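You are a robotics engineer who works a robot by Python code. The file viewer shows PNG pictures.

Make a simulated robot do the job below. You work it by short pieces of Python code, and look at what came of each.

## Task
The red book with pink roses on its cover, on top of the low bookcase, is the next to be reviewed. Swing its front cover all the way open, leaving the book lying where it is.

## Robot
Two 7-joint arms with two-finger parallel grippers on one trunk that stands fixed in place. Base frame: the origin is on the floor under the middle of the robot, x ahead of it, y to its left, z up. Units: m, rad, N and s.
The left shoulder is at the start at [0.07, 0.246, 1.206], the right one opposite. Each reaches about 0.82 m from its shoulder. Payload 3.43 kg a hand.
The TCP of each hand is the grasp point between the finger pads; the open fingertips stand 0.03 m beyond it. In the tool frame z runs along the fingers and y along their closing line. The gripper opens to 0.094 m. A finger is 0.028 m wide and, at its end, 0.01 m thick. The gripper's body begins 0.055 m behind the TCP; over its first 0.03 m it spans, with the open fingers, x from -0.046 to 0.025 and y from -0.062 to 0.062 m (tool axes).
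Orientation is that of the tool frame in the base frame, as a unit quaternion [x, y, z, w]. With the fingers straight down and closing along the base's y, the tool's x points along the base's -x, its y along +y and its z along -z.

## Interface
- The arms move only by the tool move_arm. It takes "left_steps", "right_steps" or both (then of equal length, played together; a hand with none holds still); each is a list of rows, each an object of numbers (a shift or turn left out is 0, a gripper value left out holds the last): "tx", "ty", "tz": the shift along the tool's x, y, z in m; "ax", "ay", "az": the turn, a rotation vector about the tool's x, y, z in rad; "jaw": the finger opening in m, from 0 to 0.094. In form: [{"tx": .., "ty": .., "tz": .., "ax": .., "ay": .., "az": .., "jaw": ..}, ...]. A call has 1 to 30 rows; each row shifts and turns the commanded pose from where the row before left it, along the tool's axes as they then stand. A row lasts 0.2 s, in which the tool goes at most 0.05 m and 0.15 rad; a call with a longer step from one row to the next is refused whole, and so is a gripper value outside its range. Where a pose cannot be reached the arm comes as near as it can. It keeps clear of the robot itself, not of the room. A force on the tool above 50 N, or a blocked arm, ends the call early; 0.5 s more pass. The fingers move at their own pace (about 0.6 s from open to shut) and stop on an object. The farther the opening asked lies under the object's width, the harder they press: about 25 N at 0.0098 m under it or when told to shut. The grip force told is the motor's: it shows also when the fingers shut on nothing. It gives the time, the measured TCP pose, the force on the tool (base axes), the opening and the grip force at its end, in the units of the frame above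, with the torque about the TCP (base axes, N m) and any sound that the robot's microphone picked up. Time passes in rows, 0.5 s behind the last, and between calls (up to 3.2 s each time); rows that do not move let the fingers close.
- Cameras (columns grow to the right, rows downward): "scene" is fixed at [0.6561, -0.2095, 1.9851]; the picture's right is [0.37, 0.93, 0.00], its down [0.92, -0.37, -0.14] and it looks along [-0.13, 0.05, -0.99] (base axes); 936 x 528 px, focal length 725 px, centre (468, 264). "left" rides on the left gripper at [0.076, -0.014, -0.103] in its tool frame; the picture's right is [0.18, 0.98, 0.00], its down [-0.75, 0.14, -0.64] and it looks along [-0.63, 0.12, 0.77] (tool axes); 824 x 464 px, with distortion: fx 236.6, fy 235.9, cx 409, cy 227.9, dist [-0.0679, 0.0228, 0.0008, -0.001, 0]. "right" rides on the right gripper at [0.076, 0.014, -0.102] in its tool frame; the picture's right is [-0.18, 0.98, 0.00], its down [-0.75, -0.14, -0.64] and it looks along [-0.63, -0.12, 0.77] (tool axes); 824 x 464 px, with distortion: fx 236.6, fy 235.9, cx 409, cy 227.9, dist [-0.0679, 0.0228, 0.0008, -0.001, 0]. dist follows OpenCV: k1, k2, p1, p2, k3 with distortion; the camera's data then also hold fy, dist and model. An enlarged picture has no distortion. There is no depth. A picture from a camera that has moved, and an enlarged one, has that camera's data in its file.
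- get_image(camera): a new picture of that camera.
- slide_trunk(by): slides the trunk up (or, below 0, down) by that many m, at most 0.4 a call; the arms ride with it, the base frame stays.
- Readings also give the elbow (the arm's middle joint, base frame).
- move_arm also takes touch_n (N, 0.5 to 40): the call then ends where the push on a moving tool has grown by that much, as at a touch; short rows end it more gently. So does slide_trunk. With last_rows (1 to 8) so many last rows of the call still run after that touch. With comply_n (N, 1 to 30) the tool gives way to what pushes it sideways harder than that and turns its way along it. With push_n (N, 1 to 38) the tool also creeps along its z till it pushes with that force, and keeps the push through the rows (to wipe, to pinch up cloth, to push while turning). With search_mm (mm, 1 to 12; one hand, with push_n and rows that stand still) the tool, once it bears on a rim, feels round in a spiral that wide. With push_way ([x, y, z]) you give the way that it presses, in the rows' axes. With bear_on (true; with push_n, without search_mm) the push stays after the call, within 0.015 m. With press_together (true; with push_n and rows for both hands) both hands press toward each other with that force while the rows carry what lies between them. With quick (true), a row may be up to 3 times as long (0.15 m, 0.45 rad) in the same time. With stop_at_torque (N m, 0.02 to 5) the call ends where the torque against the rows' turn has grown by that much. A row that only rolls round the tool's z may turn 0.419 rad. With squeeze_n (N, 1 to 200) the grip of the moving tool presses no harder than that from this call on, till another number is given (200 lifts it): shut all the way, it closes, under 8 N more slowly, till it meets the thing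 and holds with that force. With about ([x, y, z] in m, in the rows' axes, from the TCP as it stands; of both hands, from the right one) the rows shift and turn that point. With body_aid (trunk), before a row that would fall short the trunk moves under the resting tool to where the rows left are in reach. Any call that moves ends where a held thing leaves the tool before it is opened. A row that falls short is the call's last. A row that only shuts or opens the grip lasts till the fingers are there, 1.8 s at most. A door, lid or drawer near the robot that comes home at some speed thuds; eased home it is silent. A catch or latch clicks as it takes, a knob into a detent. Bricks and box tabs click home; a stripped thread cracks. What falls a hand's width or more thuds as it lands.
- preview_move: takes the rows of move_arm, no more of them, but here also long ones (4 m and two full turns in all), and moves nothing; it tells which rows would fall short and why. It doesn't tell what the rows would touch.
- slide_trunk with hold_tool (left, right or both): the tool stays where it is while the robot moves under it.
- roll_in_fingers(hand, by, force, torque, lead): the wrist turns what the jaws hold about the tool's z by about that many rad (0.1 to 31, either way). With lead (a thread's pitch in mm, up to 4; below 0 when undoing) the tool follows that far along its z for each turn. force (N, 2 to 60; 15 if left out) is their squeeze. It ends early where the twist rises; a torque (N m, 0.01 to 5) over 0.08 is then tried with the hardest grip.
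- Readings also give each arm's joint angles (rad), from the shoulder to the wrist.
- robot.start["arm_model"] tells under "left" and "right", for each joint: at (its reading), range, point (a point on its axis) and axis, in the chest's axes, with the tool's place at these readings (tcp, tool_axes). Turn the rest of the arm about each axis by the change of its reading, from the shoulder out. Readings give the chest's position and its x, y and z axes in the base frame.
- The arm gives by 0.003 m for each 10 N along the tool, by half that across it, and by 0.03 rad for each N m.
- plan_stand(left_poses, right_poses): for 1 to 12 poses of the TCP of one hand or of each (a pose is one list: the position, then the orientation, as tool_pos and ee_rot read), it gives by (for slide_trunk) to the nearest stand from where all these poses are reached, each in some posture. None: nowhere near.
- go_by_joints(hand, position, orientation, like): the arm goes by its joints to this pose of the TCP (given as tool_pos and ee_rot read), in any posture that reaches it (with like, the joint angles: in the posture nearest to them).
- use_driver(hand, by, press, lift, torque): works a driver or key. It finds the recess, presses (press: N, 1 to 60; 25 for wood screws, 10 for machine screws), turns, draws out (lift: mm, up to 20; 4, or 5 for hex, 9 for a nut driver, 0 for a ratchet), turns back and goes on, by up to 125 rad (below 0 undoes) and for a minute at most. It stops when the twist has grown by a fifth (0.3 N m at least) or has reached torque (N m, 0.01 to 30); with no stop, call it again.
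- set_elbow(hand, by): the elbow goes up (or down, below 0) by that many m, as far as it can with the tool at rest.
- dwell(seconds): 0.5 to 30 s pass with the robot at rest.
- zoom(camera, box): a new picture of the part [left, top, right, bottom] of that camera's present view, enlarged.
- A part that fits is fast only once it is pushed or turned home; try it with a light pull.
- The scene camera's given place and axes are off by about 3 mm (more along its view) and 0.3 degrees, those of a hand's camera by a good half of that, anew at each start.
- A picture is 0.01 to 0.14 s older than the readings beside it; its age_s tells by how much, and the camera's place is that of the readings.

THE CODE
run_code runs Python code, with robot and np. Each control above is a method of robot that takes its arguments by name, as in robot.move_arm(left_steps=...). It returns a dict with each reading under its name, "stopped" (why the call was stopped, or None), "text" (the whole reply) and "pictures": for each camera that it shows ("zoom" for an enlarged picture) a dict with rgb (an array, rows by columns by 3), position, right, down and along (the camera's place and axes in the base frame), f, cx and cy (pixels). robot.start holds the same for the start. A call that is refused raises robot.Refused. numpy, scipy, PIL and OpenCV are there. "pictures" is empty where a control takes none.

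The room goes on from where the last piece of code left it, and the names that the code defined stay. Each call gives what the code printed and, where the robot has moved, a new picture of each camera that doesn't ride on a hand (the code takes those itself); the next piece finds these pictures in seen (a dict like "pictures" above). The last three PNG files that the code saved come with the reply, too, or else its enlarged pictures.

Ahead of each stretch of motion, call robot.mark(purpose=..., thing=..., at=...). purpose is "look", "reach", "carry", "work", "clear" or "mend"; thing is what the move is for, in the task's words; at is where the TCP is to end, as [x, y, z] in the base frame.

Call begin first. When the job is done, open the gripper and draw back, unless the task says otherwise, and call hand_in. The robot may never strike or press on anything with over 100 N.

Request:
begin()

```text
The code runs in /workdir/runs/start0.
time_s: 0.0
left_tool_pos: [0.4207, 0.0502, 1.343]
left_ee_rot: [0.0, 1.0, 0.0, 0.001]
left_force: [-0.1, -0.2, 0.1]
left_torque: [-0.01, -0.02, -0.04]
left_grip_width: 0.0942
left_finger_force: 0.1
left_joint angles: [2.955, 0.037, 0.639, 1.389, 0.511, -1.984, 1.271]
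left_elbow: [0.1459, 0.2371, 1.4846]
right_tool_pos: [0.4585, -0.3485, 1.3415]
right_ee_rot: [0.002, 1.0, 0.0, 0.0]
right_force: [0.2, -0.4, -1.0]
right_torque: [0.03, 0.02, 0.0]
right_grip_width: 0.0937
right_finger_force: 0.0
right_joint angles: [2.716, 0.852, 0.897, 1.389, 1.154, 2.573, 2.513]
right_elbow: [0.174, -0.4472, 1.3881]
trunk travel left (down, up): [-0.786, 0.054]
chest position: [-0.0006, -0.0008, 1.2059]
chest axes: [[1.0, -0.0004, -0.0001], [0.0004, 1.0, 0.0001], [0.0001, -0.0001, 1.0]]
at 0 s; pictures: scene
```

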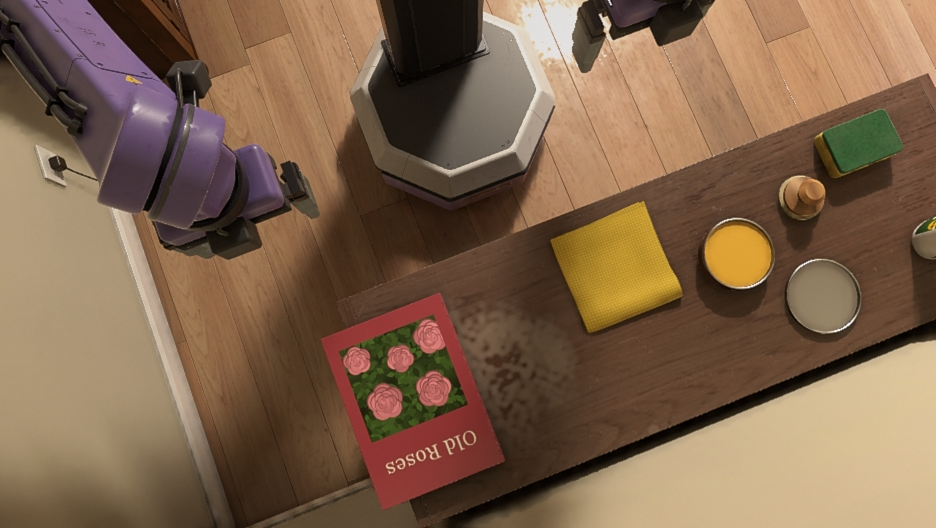

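```python
from PIL import Image
print(robot.start.keys())
print(robot.start['arm_model'])
p=robot.start['pictures']['scene']
print({k:v for k,v in p.items() if k!='rgb'})
z=robot.zoom(camera='scene',box=[280,270,560,528])
Image.fromarray(z['pictures']['zoom']['rgb']).save('z.png')
for c in ['left','right']:
    r=robot.get_image(camera=c)
    print({k:v for k,v in r['pictures'][c].items() if k!='rgb'})
    Image.fromarray(r['pictures'][c]['rgb']).save(c+'.png')
    globals()['p0_'+c]=r['pictures'][c]
```

```text
dict_keys(['stopped', 'text', 'time_s', 'left_tool_pos', 'left_ee_rot', 'left_force', 'left_torque', 'left_grip_width', 'left_finger_force', 'left_joint angles', 'left_elbow', 'right_tool_pos', 'right_ee_rot', 'right_force', 'right_torque', 'right_grip_width', 'right_finger_force', 'right_joint angles', 'right_elbow', 'trunk travel left (down, up)', 'chest position', 'chest axes', 'pictures', 'arm_model'])
{'left': {'at': [2.95554, 0.03735, 0.63809, 1.38946, 0.51208, -1.98461, 1.27008], 'range': [[-1.15192, 2.96706], [-0.40143, 2.56563], [-2.56563, 2.56563], [0.03491, 2.51327], [-2.86234, 2.86234], [-2.86234, 2.86234], [-3.00197, 3.00197]], 'point': [[0.0699, 0.1772, 0.0001], [0.0699, 0.2464, 0.0], [0.0859, 0.2497, 0.0853], [0.1469, 0.2396, 0.2806], [0.2351, 0.182, 0.3156], [0.4202, 0.0503, 0.3276], [0.4203, 0.0503, 0.2726]], 'axis': [[0.0, -1.0, 0.0001], [-0.9828, 0.0, 0.1849], [-0.1848, -0.0375, -0.9821], [0.5799, 0.8026, -0.1397], [-0.8138, 0.5788, -0.0527], [-0.8284, -0.2552, 0.4986], [-0.0018, -0.0002, 1.0]], 'slides': [False, False, False, False, False, False, False], 'tcp': [0.4206, 0.0504, 0.1376], 'tool_axes': [[-1.0, 0.0016, -0.0018], [0.0016, 1.0, 0.0002], [0.0018, 0.0002, -1.0]]}, 'right': {'at': [2.71591, 0.85102, 0.89727, 1.38858, 1.15314, 2.57314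, 2.51258], 'range': [[-1.15192, 2.96706], [-0.40143, 2.56563], [-2.56563, 2.56563], [0.03491, 2.51327], [-2.86234, 2.86234], [-2.86234, 2.86234], [-3.00197, 3.00197]], 'point': [[0.0699, -0.1769, 0.0001], [0.0699, -0.2461, 0.0001], [0.0935, -0.3114, 0.0523], [0.1727, -0.4485, 0.1822], [0.2669, -0.4336, 0.2391], [0.4595, -0.3493, 0.326], [0.4595, -0.3493, 0.271]], 'axis': [[0.0, -1.0, 0.0001], [0.9108, -0.0001, -0.4128], [0.2721, -0.7519, 0.6005], [-0.5183, 0.4113, 0.7498], [0.8466, 0.3705, 0.382], [0.51, 0.7, -0.4999], [0.0003, 0.0002, -1.0]], 'slides': [False, False, False, False, False, False, False], 'tcp': [0.4595, -0.3493, 0.136], 'tool_axes': [[-1.0, 0.0006, -0.0003], [0.0006, 1.0, 0.0002], [0.0003, 0.0002, -1.0]]}}
{'position': array([ 0.6561, -0.2095,  1.9851]), 'right': array([0.3693, 0.9293, 0.    ]), 'down': array([ 0.9198, -0.3655, -0.1427]), 'along': array([-0.1326,  0.0527, -0.9898]), 'f': 725.3, 'cx': 468.0, 'cy': 264.0, 'age_s': 0.02}
{'position': array([0.3447, 0.0363, 1.4456]), 'right': array([-0.1831,  0.9831,  0.001 ]), 'down': array([0.7537, 0.1397, 0.6423]), 'along': array([ 0.6313,  0.1183, -0.7666]), 'f': 236.6, 'cx': 409.0, 'cy': 227.9, 'fy': 235.9, 'dist': array([-0.0679,  0.0228,  0.0008, -0.001 ,  0.    ]), 'model': 'radial', 'age_s': 0.047}
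{'position': array([ 0.3839, -0.3358,  1.444 ]), 'right': array([ 1.850e-01,  9.827e-01, -1.000e-04]), 'down': array([ 0.7535, -0.1417,  0.642 ]), 'along': array([ 0.6309, -0.1188, -0.7667]), 'f': 236.6, 'cx': 409.0, 'cy': 227.9, 'fy': 235.9, 'dist': array([-0.0679,  0.0228,  0.0008, -0.001 ,  0.    ]), 'model': 'radial', 'age_s': 0.044}
at 0 s; pictures: z.png, left.png, right.png
```

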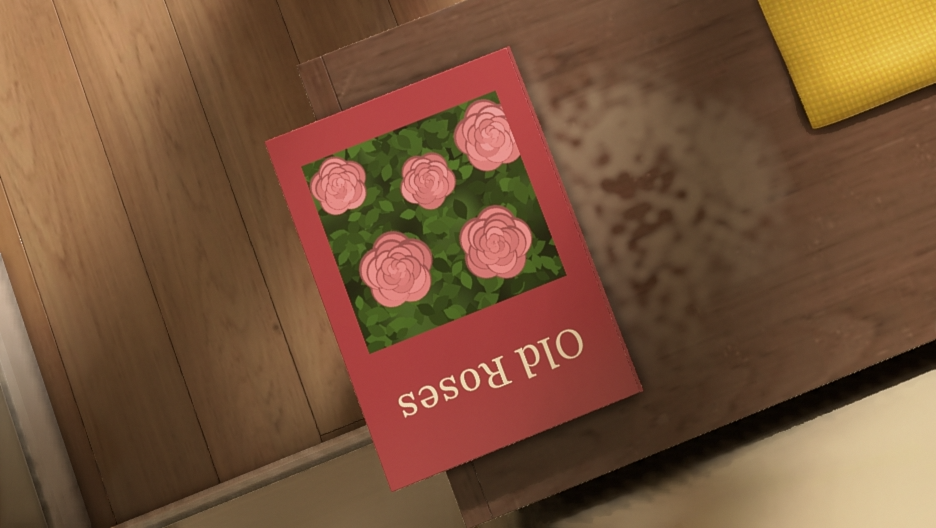

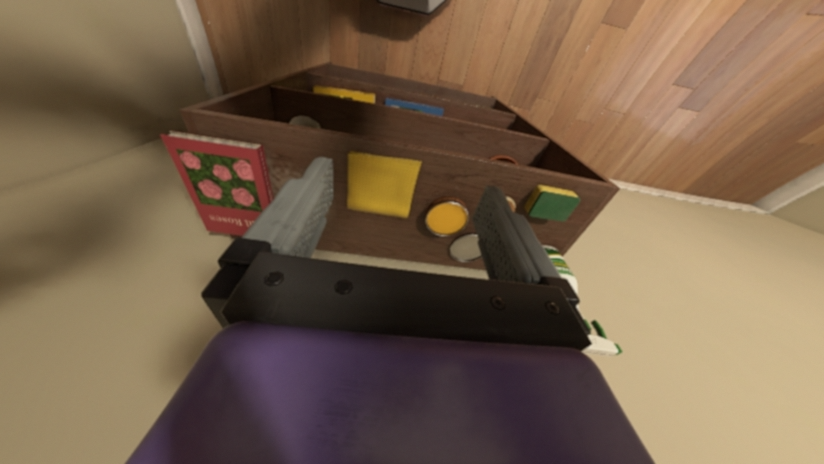

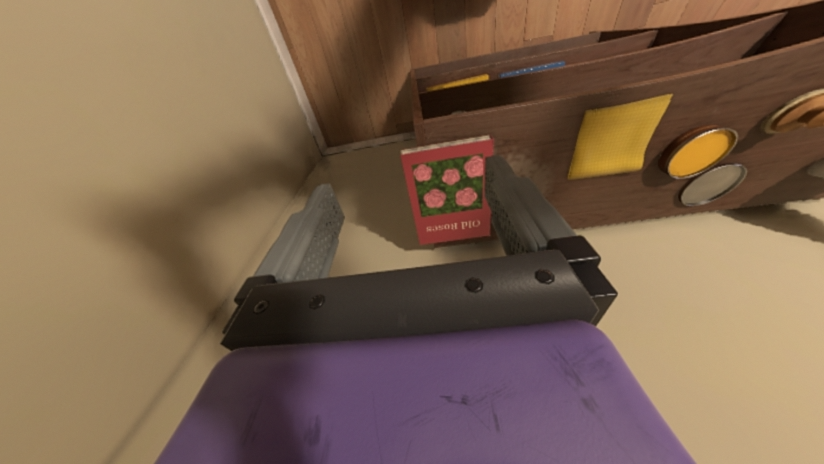

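```python
zr=robot.zoom(camera='right',box=[380,120,520,255])['pictures']['zoom']
zl=robot.zoom(camera='left',box=[150,110,290,250])['pictures']['zoom']
zs=z['pictures']['zoom']
Image.fromarray(zr['rgb']).save('zr.png');Image.fromarray(zl['rgb']).save('zl.png')
for q in (zr,zl,zs): print(q['rgb'].shape,{k:v for k,v in q.items() if k!='rgb'})
zr2=robot.zoom(camera='right',box=[390,120,505,175])['pictures']['zoom']
Image.fromarray(zr2['rgb']).save('zr2.png')
```

```text
(460, 824, 3) {'position': array([ 0.3839, -0.3358,  1.444 ]), 'right': array([ 1.850e-01,  9.827e-01, -1.000e-04]), 'down': array([ 0.7535, -0.1417,  0.642 ]), 'along': array([ 0.6309, -0.1188, -0.7667]), 'f': 782.5, 'cx': 271.5, 'cy': 368.5, 'age_s': 0.044}
(460, 824, 3) {'position': array([0.3447, 0.0363, 1.4456]), 'right': array([-0.1831,  0.9831,  0.001 ]), 'down': array([0.7537, 0.1397, 0.6423]), 'along': array([ 0.6313,  0.1183, -0.7666]), 'f': 737.0, 'cx': 1023.5, 'cy': 388.2, 'age_s': 0.047}
(528, 936, 3) {'position': array([ 0.6561, -0.2095,  1.9851]), 'right': array([0.3693, 0.9293, 0.    ]), 'down': array([ 0.9198, -0.3655, -0.1427]), 'along': array([-0.1326,  0.0527, -0.9898]), 'f': 1484.4, 'cx': 566.2, 'cy': -12.3, 'age_s': 0.02}
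at 0 s; pictures: zr.png, zl.png, zr2.png
```

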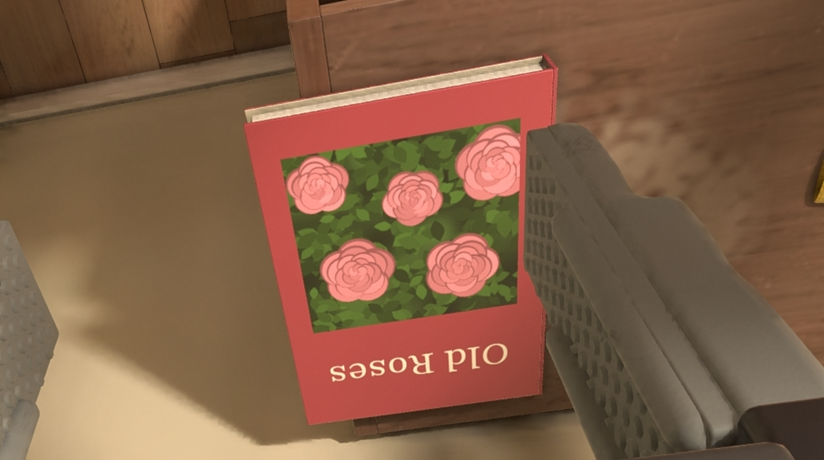

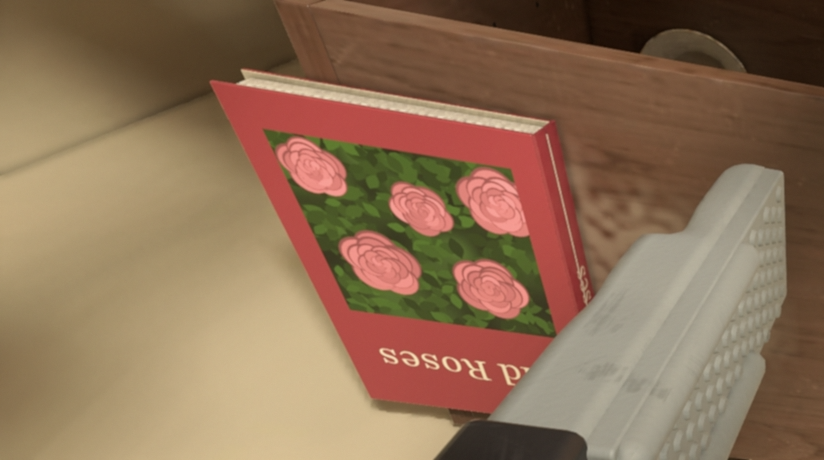

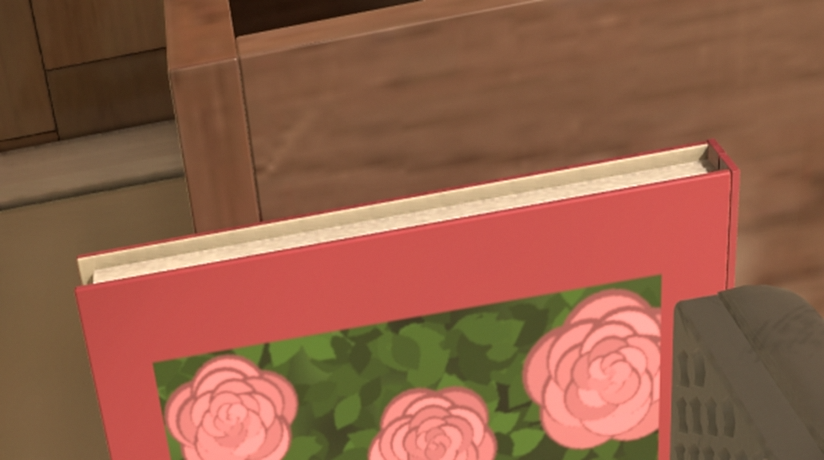

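```python
np.set_printoptions(precision=4,suppress=True,linewidth=160)
def ray(p,u,v):
    d=p['along']+p['right']*(u-p['cx'])/p['f']+p['down']*(v-p['cy'])/p['f']
    return np.array(p['position']),d/np.linalg.norm(d)
def tri(obs):
    A=np.zeros((3,3));b=np.zeros(3);R=[ray(*o) for o in obs]
    for o,d in R:
        M=np.eye(3)-np.outer(d,d);A+=M;b+=M@o
    X=np.linalg.solve(A,b)
    return X,np.array([np.linalg.norm(np.cross(X-o,d)) for o,d in R])
def onz(p,u,v,z):
    o,d=ray(p,u,v);return o+d*(z-o[2])/d[2]
def proj(p,X):
    r=np.array(X)-p['position'];w=r@p['along'];return np.array([p['cx']+p['f']*(r@p['right'])/w,p['cy']+p['f']*(r@p['down'])/w])
print('near fore',tri([(zs,265,141),(zr,245,124),(zl,210,81)]))
print('near spine',tri([(zs,510,46),(zr,558,67),(zl,539,133)]))
print('far fore',tri([(zs,394,491),(zr,309,424),(zl,372,398)]))
print('far spine',tri([(zs,643,391),(zr,542,394)]))
print('pic nf',tri([(zs,301,166),(zr,281,159),(zl,263,128)]))
print('pic ff',tri([(zs,370,353),(zr,313,333),(zl,351,309)]))
print('pic ns',tri([(zs,496,91),(zr,520,119),(zl,512,168)]))
print('pic fs',tri([(zs,566,275),(zr,517,303),(zl,556,336)]))
print('case corner',tri([(zs,298,66),(zr,288,24)]))
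print('case corner in',tri([(zs,321,57),(zr,321,18),(zl,308,6)]))
print('back fore',tri([(zr,245,110),(zl,242,69)]))
print('back spine',tri([(zr,546,55),(zl,552,121)]))
```

```text
near fore (array([ 0.5512, -0.3777,  1.0289]), array([0.0037, 0.0043, 0.0029]))
near spine (array([ 0.552 , -0.2095,  1.0242]), array([0.004 , 0.0039, 0.0016]))
far fore (array([ 0.7842, -0.3778,  1.0276]), array([0.0038, 0.0052, 0.0032]))
far spine (array([ 0.7843, -0.2116,  1.0275]), array([0.0037, 0.0037]))
pic nf (array([ 0.5748, -0.3619,  1.0285]), array([0.0038, 0.0044, 0.0028]))
pic ff (array([ 0.7006, -0.3622,  1.0277]), array([0.004 , 0.0051, 0.0031]))
pic ns (array([ 0.5762, -0.229 ,  1.0264]), array([0.0043, 0.0044, 0.0016]))
pic fs (array([ 0.7008, -0.2296,  1.0272]), array([0.0036, 0.004 , 0.0013]))
case corner (array([ 0.5091, -0.3461,  1.0064]), array([0.0047, 0.0047]))
case corner in (array([ 0.5104, -0.3287,  1.0048]), array([0.0041, 0.0043, 0.0021]))
back fore (array([ 0.5561, -0.3835,  0.9994]), array([0.0014, 0.0014]))
back spine (array([ 0.5552, -0.2133,  1.0008]), array([0.0008, 0.0008]))
at 0 s; pictures: none, as the robot has not moved
```

```python
a=robot.zoom(camera='left',box=[155,122,215,156])['pictures']['zoom']
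b=robot.zoom(camera='left',box=[230,132,290,166])['pictures']['zoom']
c=robot.zoom(camera='right',box=[462,125,512,153])['pictures']['zoom']
for n,q in zip('abc',(a,b,c)): Image.fromarray(q['rgb']).save(n+'.png'); print(q['f'],q['cx'],q['cy'])
```

```text
2538.7 2924.8 1234.6
2538.7 2060.5 1107.5
2538.7 -442.8 1205.9
at 0 s; pictures: a.png, b.png, c.png
```

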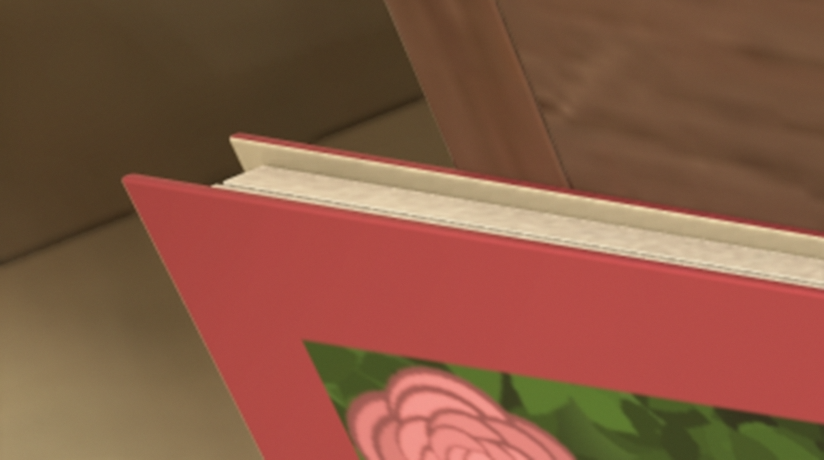

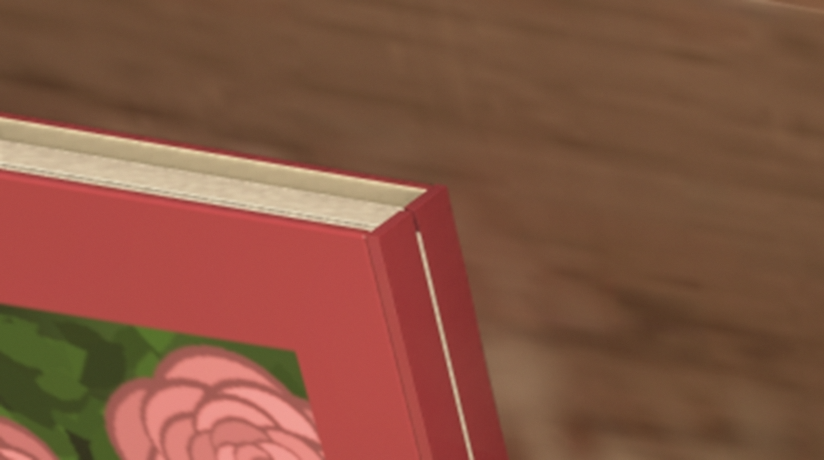

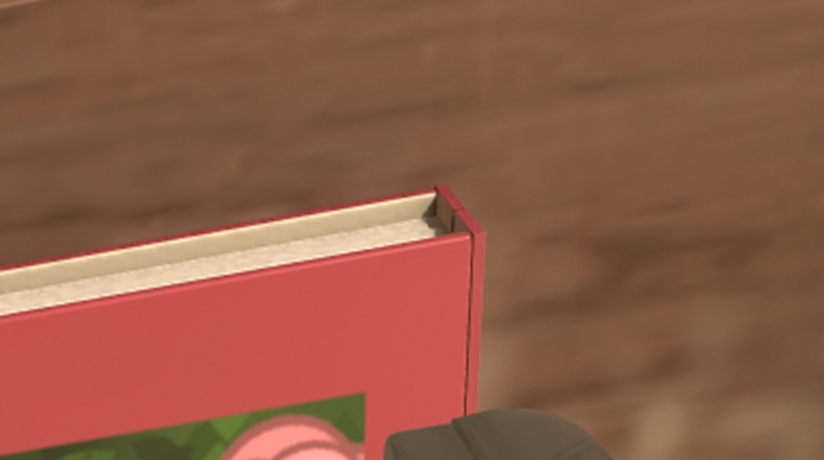

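```python
from scipy.spatial.transform import Rotation as Rot, Slerp
print('cover near fore',tri([(zr2,77,289),(a,122,179)]))
print('back near fore top',tri([(zr2,78,260),(a,230,138)]))
print('cover near spine top',tri([(c,485,234),(b,381,240)]))
print('back near spine bottom',tri([(c,446,184),(b,445,186)]))
print('hinge',tri([(c,465,207),(b,414,212)]))
print('pages bottom fore',tri([(zr2,94,269),(a,260,166)]))
print('far fore',tri([(zr,309,424),(zl,372,398)]))
print('case corner in',tri([(zr,321,18),(zl,308,6)]))
for nm,uv in dict(cloth1=(552,240),cloth2=(590,332),c1=(338,301),c2=(418,527),c3=(925,74),nf=(321,340),ns=(441,293),fs=(505,461),ff=(384,510)).items(): print(nm,onz(p,*uv,1.003 if nm[0]=='c' else 1.026))
for uv in [(135,220),(235,525),(360,482),(195,58)]: print('floor',onz(p,*uv,0))
AM=robot.start['arm_model']['right']
chest=np.array(robot.start['chest position'])
def fk(q,pts=False):
    R=np.eye(3);t=np.zeros(3);P=[]
    for i in range(7):
        ax=np.array(AM['axis'][i]);pt=np.array(AM['point'][i])
        P.append(R@pt+t+chest)
        Ri=Rot.from_rotvec(ax/np.linalg.norm(ax)*(q[i]-AM['at'][i])).as_matrix()
        t=R@(pt-Ri@pt)+t;R=R@Ri
    out=(R@np.array(AM['tcp'])+t+chest,R@np.array(AM['tool_axes']).T)
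    return out+(P,) if pts else out
from scipy.optimize import least_squares
lo,hi=np.array(AM['range']).T
def ik(P,R,q0,w=0.01):
    def f(q):
        p_,R_=fk(q);return np.r_[(p_-P)*5,Rot.from_matrix(R_@R.T).as_rotvec(),w*(q-q0)]
    s=least_squares(f,np.clip(q0,lo+.051,hi-.051),bounds=(lo+.05,hi-.05));return s.x,np.linalg.norm(s.fun[:6])
RA=np.array([[0,-1,0],[0,0,-1],[1,0,0]],float).T
P0=np.array(robot.start['right_tool_pos']);R0=Rot.from_quat(robot.start['right_ee_rot']).as_matrix()
q=np.array(AM['at']);Pp=np.array([0.50,-0.37,1.035])
sl=Slerp([0,1],Rot.from_matrix([R0,RA]))
for s in np.linspace(0,1,11):
    q,e=ik(P0+(Pp-P0)*s,sl(s).as_matrix(),q);print(round(s,1),q,round(e,4),fk(q,1)[2][3])
H=np.array([0.545,-0.213,1.012])
for th in np.radians(np.arange(0,181,15)):
    Rr=Rot.from_rotvec([-th,0,0]).as_matrix()
    q,e=ik(H+Rr@np.array([0,-0.155,0.012]),Rr@RA,q);print(round(np.degrees(th)),q,round(e,4),fk(q,1)[2][3])
```

```text
cover near fore (array([ 0.5559, -0.3831,  1.0219]), array([0.0016, 0.0016]))
back near fore top (array([ 0.5564, -0.3836,  1.0001]), array([0.0014, 0.0014]))
cover near spine top (array([ 0.5561, -0.2127,  1.0216]), array([0.0011, 0.0011]))
back near spine bottom (array([ 0.5555, -0.2129,  0.9986]), array([0.001, 0.001]))
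hinge (array([ 0.5557, -0.2128,  1.01  ]), array([0.0011, 0.0011]))
pages bottom fore (array([ 0.5596, -0.3796,  1.0012]), array([0.0017, 0.0017]))
far fore (array([ 0.7944, -0.384 ,  1.0189]), array([0.0013, 0.0013]))
case corner in (array([ 0.5138, -0.3328,  0.9983]), array([0.0008, 0.0008]))
cloth1 [ 0.5362 -0.0376  1.003 ]
cloth2 [ 0.6715 -0.0384  1.003 ]
c1 [ 0.5065 -0.34    1.003 ]
c2 [ 0.8216 -0.3452  1.003 ]
c3 [0.5108 0.5474 1.003 ]
nf [ 0.5501 -0.3755  1.026 ]
ns [ 0.5505 -0.2061  1.026 ]
fs [ 0.783  -0.2087  1.026 ]
ff [ 0.7823 -0.3748  1.026 ]
floor [-0.0681 -0.9213  0.    ]
floor [ 0.8082 -0.929   0.    ]
floor [ 0.8269 -0.5854  0.    ]
floor [-0.4582 -0.6137  0.    ]
0.0 [2.7143 0.8518 0.9015 1.3933 1.1541 2.5725 2.5224] 0.0 [ 0.1723 -0.4494  1.3879]
0.1 [2.6966 0.9636 0.9655 1.6023 1.092  2.3908 2.6211] 0.0001 [ 0.1642 -0.4707  1.366 ]
0.2 [2.6837 1.0694 0.9861 1.803  1.0054 2.2311 2.6866] 0.0001 [ 0.155  -0.4889  1.3431]
0.3 [2.6713 1.1762 0.9738 1.9927 0.887  2.0853 2.7317] 0.0 [ 0.1448 -0.5047  1.3179]
0.4 [2.653  1.2898 0.9331 2.1666 0.7272 1.9492 2.759 ] 0.0 [ 0.1333 -0.5184  1.2889]
0.5 [2.6159 1.4167 0.8705 2.316  0.5195 1.8144 2.7666] 0.0001 [ 0.1193 -0.5295  1.2543]
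0.6 [2.5439 1.5587 0.7962 2.428  0.2733 1.6552 2.7603] 0.0001 [ 0.1003 -0.5361  1.2148]
0.7 [2.4784 1.68   0.6792 2.4633 0.0375 1.4301 2.7744] 0.0301 [ 0.0794 -0.5367  1.1816]
0.8 [ 2.3985  1.8245  0.5579  2.4633 -0.2475  1.15    2.8337] 0.0201 [ 0.0489 -0.5311  1.1467]
0.9 [ 2.3836  1.952   0.4136  2.4018 -0.5469  0.8634  2.952 ] 0.0001 [ 0.0226 -0.5201  1.1172]
1.0 [ 2.5316  2.2518  0.2509  2.2697 -0.7536  0.4528  2.952 ] 0.0002 [-0.0083 -0.4765  1.0449]
0 [ 2.7952  2.2311  0.0471  2.1169 -0.731   0.4606  2.9217] 0.0001 [ 0.0372 -0.4764  1.03  ]
15 [ 2.7905  2.0183  0.053   2.1991 -0.6925  0.6225  2.7256] 0.0001 [ 0.0545 -0.5086  1.0795]
30 [ 2.8494  1.8177  0.014   2.2727 -0.643   0.7868  2.5075] 0.0001 [ 0.0774 -0.5277  1.1301]
45 [ 2.6205  1.3827  0.2151  2.3318 -0.6651  1.0472  2.5148] 0.0003 [ 0.1244 -0.5301  1.244 ]
60 [ 2.6075  1.1558  0.2756  2.3704 -0.5841  1.2048  2.3049] 0.0001 [ 0.157  -0.5086  1.2984]
75 [ 2.5806  0.9193  0.3501  2.3847 -0.4998  1.3542  2.109 ] 0.0001 [ 0.1905 -0.4709  1.3467]
90 [ 2.549   0.6825  0.4208  2.3728 -0.4117  1.4842  1.9224] 0.0001 [ 0.2214 -0.4201  1.3836]
105 [ 2.5128  0.4525  0.4765  2.3361 -0.3237  1.5884  1.7428] 0.0001 [ 0.2472 -0.3612  1.4059]
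120 [ 2.4696  0.2349  0.5096  2.2788 -0.2404  1.6659  1.5681] 0.0001 [ 0.2669 -0.3002  1.4129]
135 [ 2.4163  0.0332  0.515   2.2062 -0.1652  1.719   1.397 ] 0.0 [ 0.2808 -0.2419  1.4058]
150 [ 2.3499 -0.1503  0.4896  2.1245 -0.099   1.7521  1.2294] 0.0 [ 0.2898 -0.1897  1.3871]
165 [ 2.2671 -0.3128  0.4317  2.0391 -0.0416  1.7694  1.0652] 0.0 [ 0.2949 -0.146   1.3596]
180 [ 2.1245 -0.3514  0.3827  1.9556 -0.0932  1.8395  0.7927] 0.0001 [ 0.3117 -0.1368  1.3236]
at 0 s; pictures: none, as the robot has not moved
```

```python
def rows_from(P,R,poses,jaws=None):
    rows=[]
    for i,(Pn,Rn) in enumerate(poses):
        t=R.T@(Pn-P);w=Rot.from_matrix(R.T@Rn).as_rotvec()
        r=dict(tx=float(t[0]),ty=float(t[1]),tz=float(t[2]),ax=float(w[0]),ay=float(w[1]),az=float(w[2]))
        if jaws is not None and jaws[i] is not None: r['jaw']=float(jaws[i])
        rows.append(r);P,R=Pn,Rn
    return rows
def ease(n,ramp=3):
    v=np.array([min(1,(i+1)/(ramp+1),(n-i)/(ramp+1)) for i in range(n)]);return np.cumsum(v)/v.sum()
Pp=np.array([0.495,-0.368,1.027])
poses=[(P0+(Pp-P0)*s+np.array([0.03,-0.01,0])*np.sin(np.pi*s),sl(s).as_matrix()) for s in np.clip(ease(19),0,1)]
rows=rows_from(P0,R0,poses)
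H=np.array([0.545,-0.213,1.010])
def arc(th,r=0.155,h=0.012):
    Rr=Rot.from_rotvec([-th,0,0]).as_matrix();return (H+Rr@np.array([0,-r,h]),Rr@RA)
more=[arc(np.radians(t)) for t in np.linspace(0,170,11)]
r=robot.preview_move(right_steps=rows_from(P0,R0,poses+more));print(r['text'])
rng=np.random.default_rng(0)
sols=[]
for i in range(40):
    q,e=ik(Pp,RA,rng.uniform(lo,hi),w=0.002)
    if e<2e-3: sols.append(q)
for q in sorted(sols,key=lambda q:(q[5]>0,q[0])): print(q,fk(q,1)[2][3])
```

```text
right hand would fall short: row 23, 24, 25, 26, 27, 28, 29, 30 (row 23: joint 1 at its end (1 is at the shoulder); short by 0.031 m and 0.192 rad; another posture of the arm reaches the last pose; with body_aid the robot looks for a place from which the rows are in reach)
[ 0.353   1.6657  2.1207  2.2703  2.5124 -1.0537  1.0227] [ 0.0831 -0.5375  1.2135]
[ 0.8451  1.6514  1.6446  2.2702  2.4954 -1.0158  0.9798] [ 0.0754 -0.5379  1.2036]
[ 0.9568  1.6512  1.5361  2.2702  2.4923 -1.0082  0.9711] [ 0.0739 -0.5379  1.2016]
[ 1.3479  1.6587  1.157   2.2702  2.4807 -0.98    0.9387] [ 0.0683 -0.5377  1.1941]
[ 2.     -0.3052 -0.5426  2.27   -2.3592 -2.1775  2.952 ] [ 0.3351 -0.1745  1.2998]
[ 2.1717  0.0318 -0.3974  2.27   -2.6626 -2.1169  2.5798] [ 0.3231 -0.2676  1.3469]
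[ 2.197   1.8124  0.3781  2.27    2.4312 -0.8159  0.7412] [ 0.0379 -0.5306  1.1494]
[ 2.3409  1.9386  0.2829  2.27    2.4198 -0.7056  0.592 ] [ 0.0199 -0.52    1.1185]
[ 2.5775  2.4468  0.2547  2.27    2.8123 -0.3432 -0.36  ] [-0.0228 -0.438   1.0068]
[ 2.7096  1.2731 -0.3225  2.27    2.6228 -1.2547  1.2481] [ 0.1266 -0.5264  1.2632]
[ 0.2211  1.6749  2.2468  2.2703 -1.1976  1.0673 -2.6782] [ 0.0859 -0.5372  1.217 ]
[ 0.25    1.6726  2.2192  2.2703 -1.197   1.064  -2.6799] [ 0.0852 -0.5373  1.2162]
[ 0.311   1.6682  2.1609  2.2703 -1.1961  1.0578 -2.6831] [ 0.0839 -0.5374  1.2145]
[ 0.7148  1.6528  1.7711  2.2702 -1.1908  1.025  -2.7001] [ 0.0772 -0.5378  1.2059]
[ 1.0222  1.6515  1.4725  2.2702 -1.1871  1.0039 -2.7113] [ 0.073  -0.5378  1.2004]
[ 1.1413  1.653   1.357   2.2702 -1.1855  0.9956 -2.7158] [ 0.0713 -0.5378  1.1982]
[ 1.2905  1.6567  1.2124  2.2701 -1.1833  0.9846 -2.7218] [ 0.0692 -0.5377  1.1953]
[ 1.5022  1.6662  1.0083  2.2701 -1.1796  0.9666 -2.7317] [ 0.0656 -0.5375  1.1905]
[ 1.9695 -0.3514 -0.5698  2.2699 -0.7026  2.1746 -1.6646] [ 0.3345 -0.1623  1.2907]
[ 1.9696 -0.3514 -0.5698  2.2699 -0.7026  2.1747 -1.6646] [ 0.3345 -0.1623  1.2908]
[ 2.4122  0.7129 -0.2524  2.2699 -1.1846  1.7117 -2.3764] [ 0.2334 -0.4419  1.3466]
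[ 2.4736  0.8835 -0.2405  2.2699 -1.2044  1.5797 -2.4426] [ 0.2022 -0.4752  1.3282]
[ 2.5238  2.2947  0.2422  2.27   -0.7817  0.4284  2.952 ] [-0.0152 -0.4685  1.0374]
[ 2.5238  2.2947  0.2422  2.27   -0.7818  0.4285  2.952 ] [-0.0152 -0.4685  1.0374]
[ 2.6006  2.5156  0.2632  2.27   -0.3331  0.3192  2.4034] [-0.0247 -0.4228  0.994 ]
[ 2.9164  1.3888 -0.4839  2.2699 -1.2074  1.1503 -2.6376] [ 0.1035 -0.5341  1.238 ]
[ 2.9171  1.389  -0.4845  2.2699 -1.2074  1.1501 -2.6377] [ 0.1034 -0.5341  1.238 ]
at 0 s; pictures: scene
```

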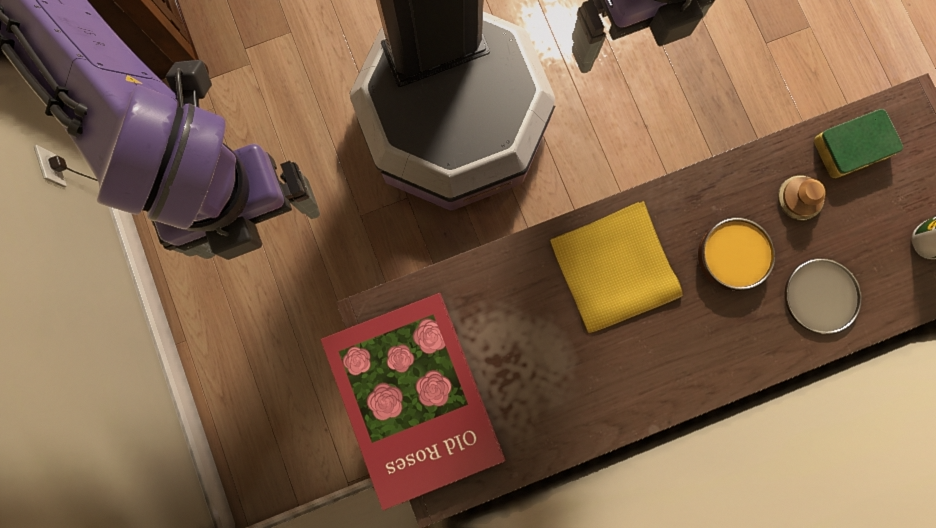

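```python
RB=np.array([[0,1,0],[0,0,1],[1,0,0]],float).T
def arc(th,r=0.155,h=0.012,pitch=0,x=0.545):
    Rr=Rot.from_rotvec([-th,0,0]).as_matrix();P=H+Rr@np.array([0,-r,h]);P[0]=x
    return (P,Rot.from_rotvec([0,pitch,0]).as_matrix()@Rr@RB)
slB=Slerp([0,1],Rot.from_matrix([R0,RB]))
def approach(n):
    return [(P0+(Pp-P0)*s+np.array([0.02,-0.01,0])*np.sin(np.pi*s),slB(s).as_matrix()) for s in np.clip(ease(n),0,1)]
for pit in (0,0.3):
    more=[arc(np.radians(t),pitch=pit*max(0,(t-100)/70)) for t in np.linspace(0,170,18)]
    r=robot.preview_move(right_steps=rows_from(P0,R0,approach(12)+more));print(r['text'])
q=np.array(AM['at'])
for P,R in approach(12)+more:
    q,e=ik(P,R,q);print(P,q,round(e,4),fk(q,1)[2][3])
```

```text
right hand would fall short: row 4, 5, 6, 7, 8, 9, 10, 11, 12, 13, 14, 15, 16, 17, 18, 19, 20, 21, 22, 23, 24, 25, 26, 27, 28 (row 4: joint 3, 7 at its end (1 is at the shoulder); short by 0.01 m and 0.07 rad; another posture of the arm reaches the last pose; with body_aid the robot looks for a place from which the rows are in reach)
right hand would fall short: row 4, 5, 6, 7, 8, 9, 10, 11, 12, 13, 14, 15, 16, 17, 18, 19, 20, 21, 22, 23, 24, 25, 26, 27 (row 4: joint 3, 7 at its end (1 is at the shoulder); short by 0.01 m and 0.07 rad; another posture of the arm reaches the last pose; with body_aid the robot looks for a place from which the rows are in reach)
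[ 0.4613 -0.3499  1.3328] [2.6816 0.9101 0.9588 1.4315 1.1697 2.5116 2.6282] 0.0 [ 0.1719 -0.4606  1.3749]
[ 0.4667 -0.3527  1.3153] [2.622  1.0167 1.0498 1.5092 1.2113 2.3797 2.8255] 0.0001 [ 0.1686 -0.4795  1.3499]
[ 0.4746 -0.3568  1.2891] [2.015  1.1829 1.8007 1.627  0.8978 2.4653 2.952 ] 0.0009 [ 0.1894 -0.504   1.2707]
[ 0.484  -0.3616  1.2541] [1.3805 1.133  2.5156 1.6881 0.5884 2.5758 2.952 ] 0.1076 [ 0.2098 -0.5017  1.2035]
[ 0.4915 -0.3655  1.2192] [1.3354 1.1216 2.5156 1.6029 0.6241 2.508  2.952 ] 0.3564 [ 0.2124 -0.5001  1.1965]
[ 0.4968 -0.3682  1.1843] [0.4976 2.2119 2.5156 2.1111 2.8123 0.5777 2.952 ] 0.2793 [ 0.0144 -0.4893  1.3574]
[ 0.4996 -0.3698  1.1493] [0.5891 2.0276 2.3751 2.1061 2.8123 0.4166 2.952 ] 0.2691 [ 0.0264 -0.5158  1.3087]
[ 0.5002 -0.3702  1.1144] [1.4005 1.8979 1.5089 2.2153 2.8123 0.0898 2.952 ] 0.2432 [ 0.0049 -0.5306  1.2153]
[ 0.4989 -0.3698  1.0794] [ 2.1476  2.0099  0.7024  2.2769  2.8123 -0.1861  2.952 ] 0.1559 [-0.007  -0.5171  1.1294]
[ 0.4971 -0.369   1.0532] [ 2.4056  2.1588  0.4136  2.2924  2.8123 -0.3365  2.952 ] 0.0626 [-0.0117 -0.4944  1.0761]
[ 0.4957 -0.3683  1.0357] [ 2.507   2.2752  0.3004  2.2885  2.7927 -0.3974  2.952 ] 0.0 [-0.0151 -0.4732  1.0436]
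[ 0.495 -0.368  1.027] [ 2.5568  2.387   0.2491  2.2701  2.7029 -0.3722  2.9483] 0.0001 [-0.0204 -0.4505  1.0185]
[ 0.545 -0.368  1.022] [ 2.8052  2.3363  0.0806  2.1129  2.7497 -0.4014  2.9362] 0.0001 [ 0.0315 -0.4573  1.0085]
[ 0.545  -0.3636  1.0487] [ 2.8032  2.2064  0.0813  2.169   2.8067 -0.5065  2.8744] 0.0001 [ 0.0407 -0.4813  1.0359]
[ 0.545  -0.3545  1.0743] [ 2.8028  1.9938  0.0536  2.2206  2.8123 -0.6526  2.952 ] 0.0037 [ 0.0582 -0.5115  1.0855]
[ 0.545  -0.3412  1.0979] [ 2.8316  1.8443  0.0134  2.2584  2.8123 -0.7546  2.952 ] 0.033 [ 0.0738 -0.5258  1.1229]
[ 0.545  -0.324   1.1188] [ 2.9171  1.6908 -0.0833  2.2915  2.8123 -0.844   2.952 ] 0.071 [ 0.0898 -0.534   1.1633]
[ 0.545  -0.3034  1.1365] [ 2.0696  1.5208  0.7514  2.3111  2.8123 -0.9354  2.952 ] 0.1162 [ 0.1101 -0.535   1.2036]
[ 0.545  -0.2801  1.1502] [ 1.2331  1.4881  1.6087  2.3246  2.8123 -0.9658  2.7348] 0.1637 [ 0.1201 -0.533   1.1894]
[ 0.545  -0.2547  1.1598] [ 0.3568  1.2626  2.5156  2.33    2.8123 -0.9875  2.3026] 0.1996 [ 0.1283 -0.5175  1.1166]
[ 0.545  -0.2281  1.1647] [ 0.3556  1.0589  2.5156  2.3245  2.8123 -1.0659  1.9652] 0.2181 [ 0.1465 -0.4908  1.0673]
[ 0.545 -0.201  1.165] [ 0.3456  0.8298  2.5156  2.311   2.8123 -1.1499  1.6078] 0.2118 [ 0.1625 -0.4488  1.0182]
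[ 0.545  -0.1743  1.1606] [ 0.3292  0.6266  2.5156  2.2933  2.8123 -1.2096  1.269 ] 0.1816 [ 0.1712 -0.4026  0.9822]
[ 0.545  -0.1487  1.1515] [ 0.3006  0.4337  2.5156  2.2687  2.8123 -1.2631  0.9423] 0.1693 [ 0.1723 -0.3528  0.9552]
[ 0.545  -0.1251  1.1382] [ 0.268   0.2822  2.5156  2.2401  2.8123 -1.2944  0.6503] 0.1439 [ 0.1674 -0.3108  0.9396]
[ 0.545  -0.1042  1.121 ] [ 0.2335  0.1715  2.5156  2.2079  2.8123 -1.3064  0.3924] 0.1136 [ 0.1594 -0.2792  0.9312]
[ 0.545  -0.0865  1.1004] [ 0.1992  0.0955  2.5156  2.1728  2.8123 -1.305   0.1642] 0.0845 [ 0.1503 -0.2572  0.9267]
[ 0.545  -0.0728  1.0771] [ 0.1671  0.0481  2.5156  2.1355  2.8123 -1.2954 -0.0392] 0.0606 [ 0.1413 -0.2435  0.9241]
[ 0.545  -0.0632  1.0517] [ 0.1383  0.0245  2.5156  2.0973  2.8123 -1.2812 -0.2218] 0.0443 [ 0.1331 -0.2366  0.9223]
[ 0.545  -0.0583  1.0251] [ 0.1136  0.0207  2.5156  2.0592  2.8123 -1.2642 -0.3875] 0.0365 [ 0.1261 -0.2355  0.9208]
at 0 s; pictures: scene
```

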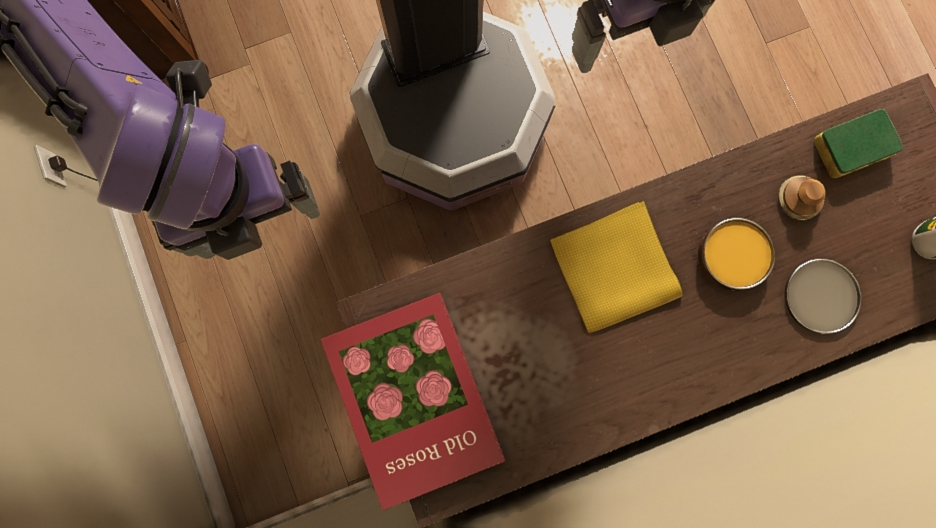

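```python
def Rx(a): return Rot.from_rotvec([a,0,0]).as_matrix()
def Ry(a): return Rot.from_rotvec([0,a,0]).as_matrix()
def Rz(a): return Rot.from_rotvec([0,0,a]).as_matrix()
def arcg(th,Rb,r=0.155,h=0.012,pitch=0,yaw=0,x=0.545):
    Rr=Rx(-th);P=H+Rr@np.array([0,-r,h]);P[0]=x
    return (P,Rz(yaw)@Ry(pitch)@Rr@Rb)
for yaw in (0,0.15,-0.15):
  for pit in (0,0.1,0.2):
    Re=Rz(yaw)@Ry(pit)@RA
    s_=Slerp([0,1],Rot.from_matrix([R0,Re]))
    ap=[(P0+(Pp-P0)*s+np.array([0.03,-0.01,0])*np.sin(np.pi*s),s_(s).as_matrix()) for s in np.linspace(0,1,13)[1:]]
    more=[arcg(np.radians(t),RA,pitch=pit,yaw=yaw) for t in np.linspace(0,170,18)]
    print('A',yaw,pit,robot.preview_move(right_steps=rows_from(P0,R0,ap+more))['text'][:230])
ap=[(P0+(Pp-P0)*s+np.array([0.03,-0.01,0])*np.sin(np.pi*s),sl(s).as_matrix()@Rz(-np.pi*s)) for s in np.linspace(0,1,13)[1:]]
more=[arcg(np.radians(t),RB) for t in np.linspace(0,170,18)]
r=robot.preview_move(right_steps=rows_from(P0,R0,ap+more));print('B',r['text'],r.keys())
```

```text
A 0 0 right hand would fall short: row 18, 19, 20, 21 (row 18: joint 1 at its end (1 is at the shoulder); short by 0.027 m and 0.175 rad; another posture of the arm reaches the last pose; with body_aid the robot looks for a place from w
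A 0 0.1 every row is in reach
A 0 0.2 every row is in reach
A 0.15 0 every row is in reach
A 0.15 0.1 every row is in reach
A 0.15 0.2 every row is in reach
A -0.15 0 right hand would fall short: row 16, 17, 18, 19, 20, 21, 22, 23, 24, 25, 26, 27, 28, 29, 30 (row 16: joint 1 at its end (1 is at the shoulder); short by 0.008 m and 0.052 rad; another posture of the arm reaches the last pose; with
A -0.15 0.1 right hand would fall short: row 16, 17, 18, 19, 20, 21, 22, 23, 24, 25, 26, 27, 28, 29, 30 (row 16: joint 1 at its end (1 is at the shoulder); short by 0.02 m and 0.14 rad; another posture of the arm reaches the last pose; with b
A -0.15 0.2 right hand would fall short: row 15, 16, 17, 18, 19, 20, 21, 22, 23, 24, 25, 26, 27, 28, 29, 30 (row 15: joint 1 at its end (1 is at the shoulder); short by 0.011 m and 0.052 rad; another posture of the arm reaches the last pose; 
B every row is in reach dict_keys(['stopped', 'text', 'every row is in reach', 'pictures'])
at 0 s; pictures: scene
```

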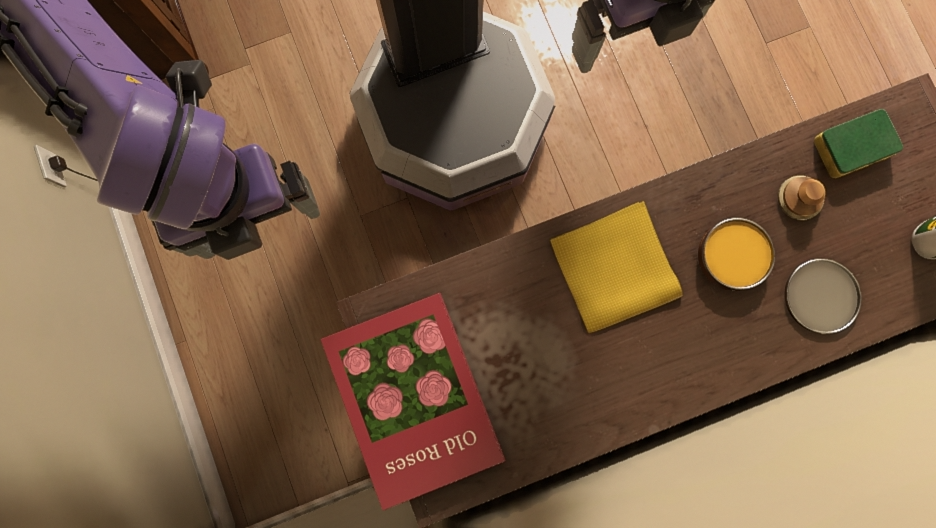

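```python
YAW,PIT=0.12,0.08
Re=Rz(YAW)@Ry(PIT)@RA
Pp=np.array([0.497,-0.377,1.028])
s_=Slerp([0,1],Rot.from_matrix([R0,Re]))
def apA(S): return [(P0+(Pp-P0)*s+np.array([0.03,-0.01,0])*np.sin(np.pi*s),s_(s).as_matrix()) for s in np.clip(S,0,1)]
more=[arcg(np.radians(t),RA,pitch=PIT,yaw=YAW) for t in np.linspace(0,170,18)]
t=robot.preview_move(right_steps=rows_from(P0,R0,apA(np.linspace(0,1,13)[1:])+more))['text'];print(t)
if 'every row' in t:
    ap=apA(ease(18))
    jaws=list(np.linspace(0.09,0.018,12))+[0.018]*6
    robot.mark(purpose='reach',thing='front cover of the red book',at=Pp.tolist())
    r=robot.move_arm(right_steps=rows_from(P0,R0,ap,jaws));print(r['text'])
    Pc,Rc=ap[-1]
    im1=robot.get_image(camera='right')['pictures']['right']
    Image.fromarray(im1['rgb']).save('r1.png')
    z1=robot.zoom(camera='right',box=[330,130,530,242])['pictures']['zoom']
    Image.fromarray(z1['rgb']).save('z1.png')
```

```text
every row is in reach
time_s: 4.3
left_tool_pos: [0.4208, 0.0501, 1.3429]
left_ee_rot: [0.0, 1.0, 0.0, 0.001]
left_force: [0.8, 0.8, -0.3]
left_torque: [0.02, 0.0, 0.0]
left_grip_width: 0.0942
left_finger_force: 0.1
left_joint angles: [2.955, 0.037, 0.639, 1.391, 0.51, -1.981, 1.269]
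left_elbow: [0.1467, 0.2391, 1.4893]
right_tool_pos: [0.4983, -0.3782, 1.0288]
right_ee_rot: [0.553, -0.487, 0.448, -0.506]
right_force: [0.4, 0.3, 0.1]
right_torque: [0.0, 0.01, -0.01]
right_grip_width: 0.018
right_finger_force: 0.1
right_joint angles: [2.468, 2.248, 0.382, 2.236, -0.152, 0.241, 2.529]
right_elbow: [-0.018, -0.48, 1.0543]
right joints allow a turn about the tool's z of: [1.571, -6.283]
trunk travel left (down, up): [-0.786, 0.054]
chest position: [-0.0007, -0.0012, 1.2061]
chest axes: [[1.0, 0.0, -0.0001], [0.0, 1.0, 0.0001], [0.0001, -0.0001, 1.0]]
at 4 s; pictures: scene, r1.png, z1.png
```

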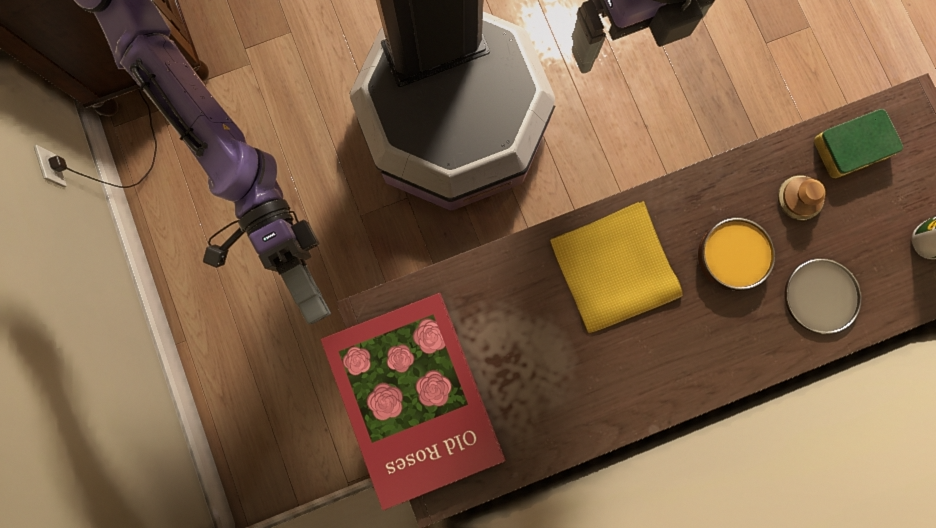

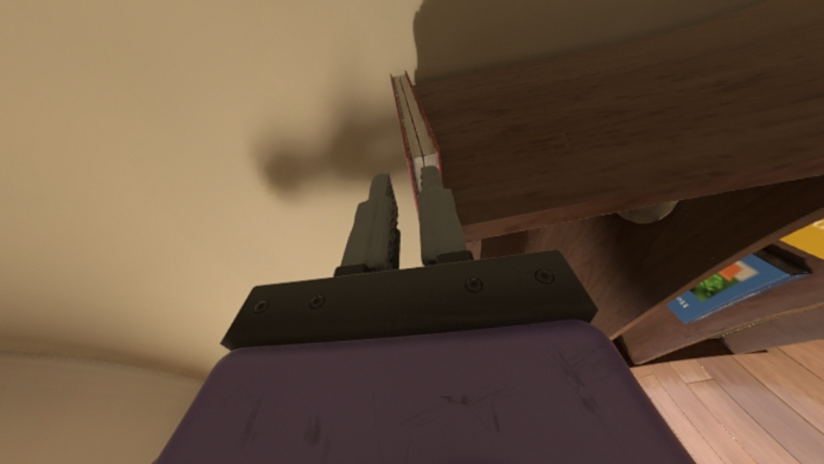

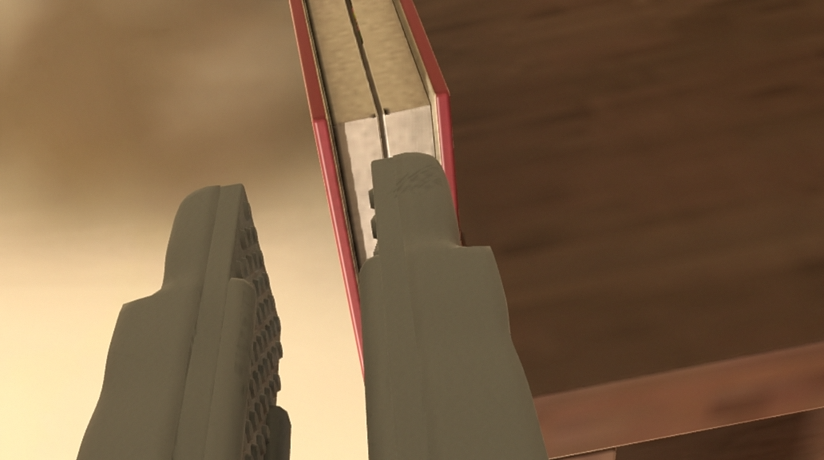

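```python
z2=robot.zoom(camera='right',box=[392,140,456,176])['pictures']['zoom']
z3=robot.zoom(camera='right',box=[360,65,460,125])['pictures']['zoom']
z4=robot.zoom(camera='scene',box=[255,280,395,360])['pictures']['zoom']
def sv(q,n,k=1,g=1):
    im=(255*(q['rgb']/255.)**g).astype('uint8')
    I=Image.fromarray(im);I.resize((I.width*k,I.height*k),Image.LANCZOS).save(n)
sv(z2,'z2.png',2,0.8);sv(z3,'z3.png',1,0.8);sv(z4,'z4.png')
for q in (z2,z3,z4): print({k:v for k,v in q.items() if k!='rgb'})
```

```text
{'position': array([ 0.4059, -0.4659,  1.0228]), 'right': array([-0.104 ,  0.1692, -0.9801]), 'down': array([-0.7177,  0.6694,  0.1918]), 'along': array([0.6886, 0.7233, 0.0518]), 'f': 2538.7, 'cx': 248.4, 'cy': 989.3, 'age_s': 0.04}
{'position': array([ 0.4059, -0.4659,  1.0228]), 'right': array([-0.104 ,  0.1692, -0.9801]), 'down': array([-0.7177,  0.6694,  0.1918]), 'along': array([0.6886, 0.7233, 0.0518]), 'f': 1692.5, 'cx': 403.4, 'cy': 1208.4, 'age_s': 0.04}
{'position': array([ 0.6561, -0.2095,  1.9851]), 'right': array([0.3693, 0.9293, 0.    ]), 'down': array([ 0.9198, -0.3655, -0.1427]), 'along': array([-0.1326,  0.0527, -0.9898]), 'f': 4787.2, 'cx': 1411.8, 'cy': -105.6, 'age_s': 0.05}
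at 4 s; pictures: z2.png, z3.png, z4.png
```

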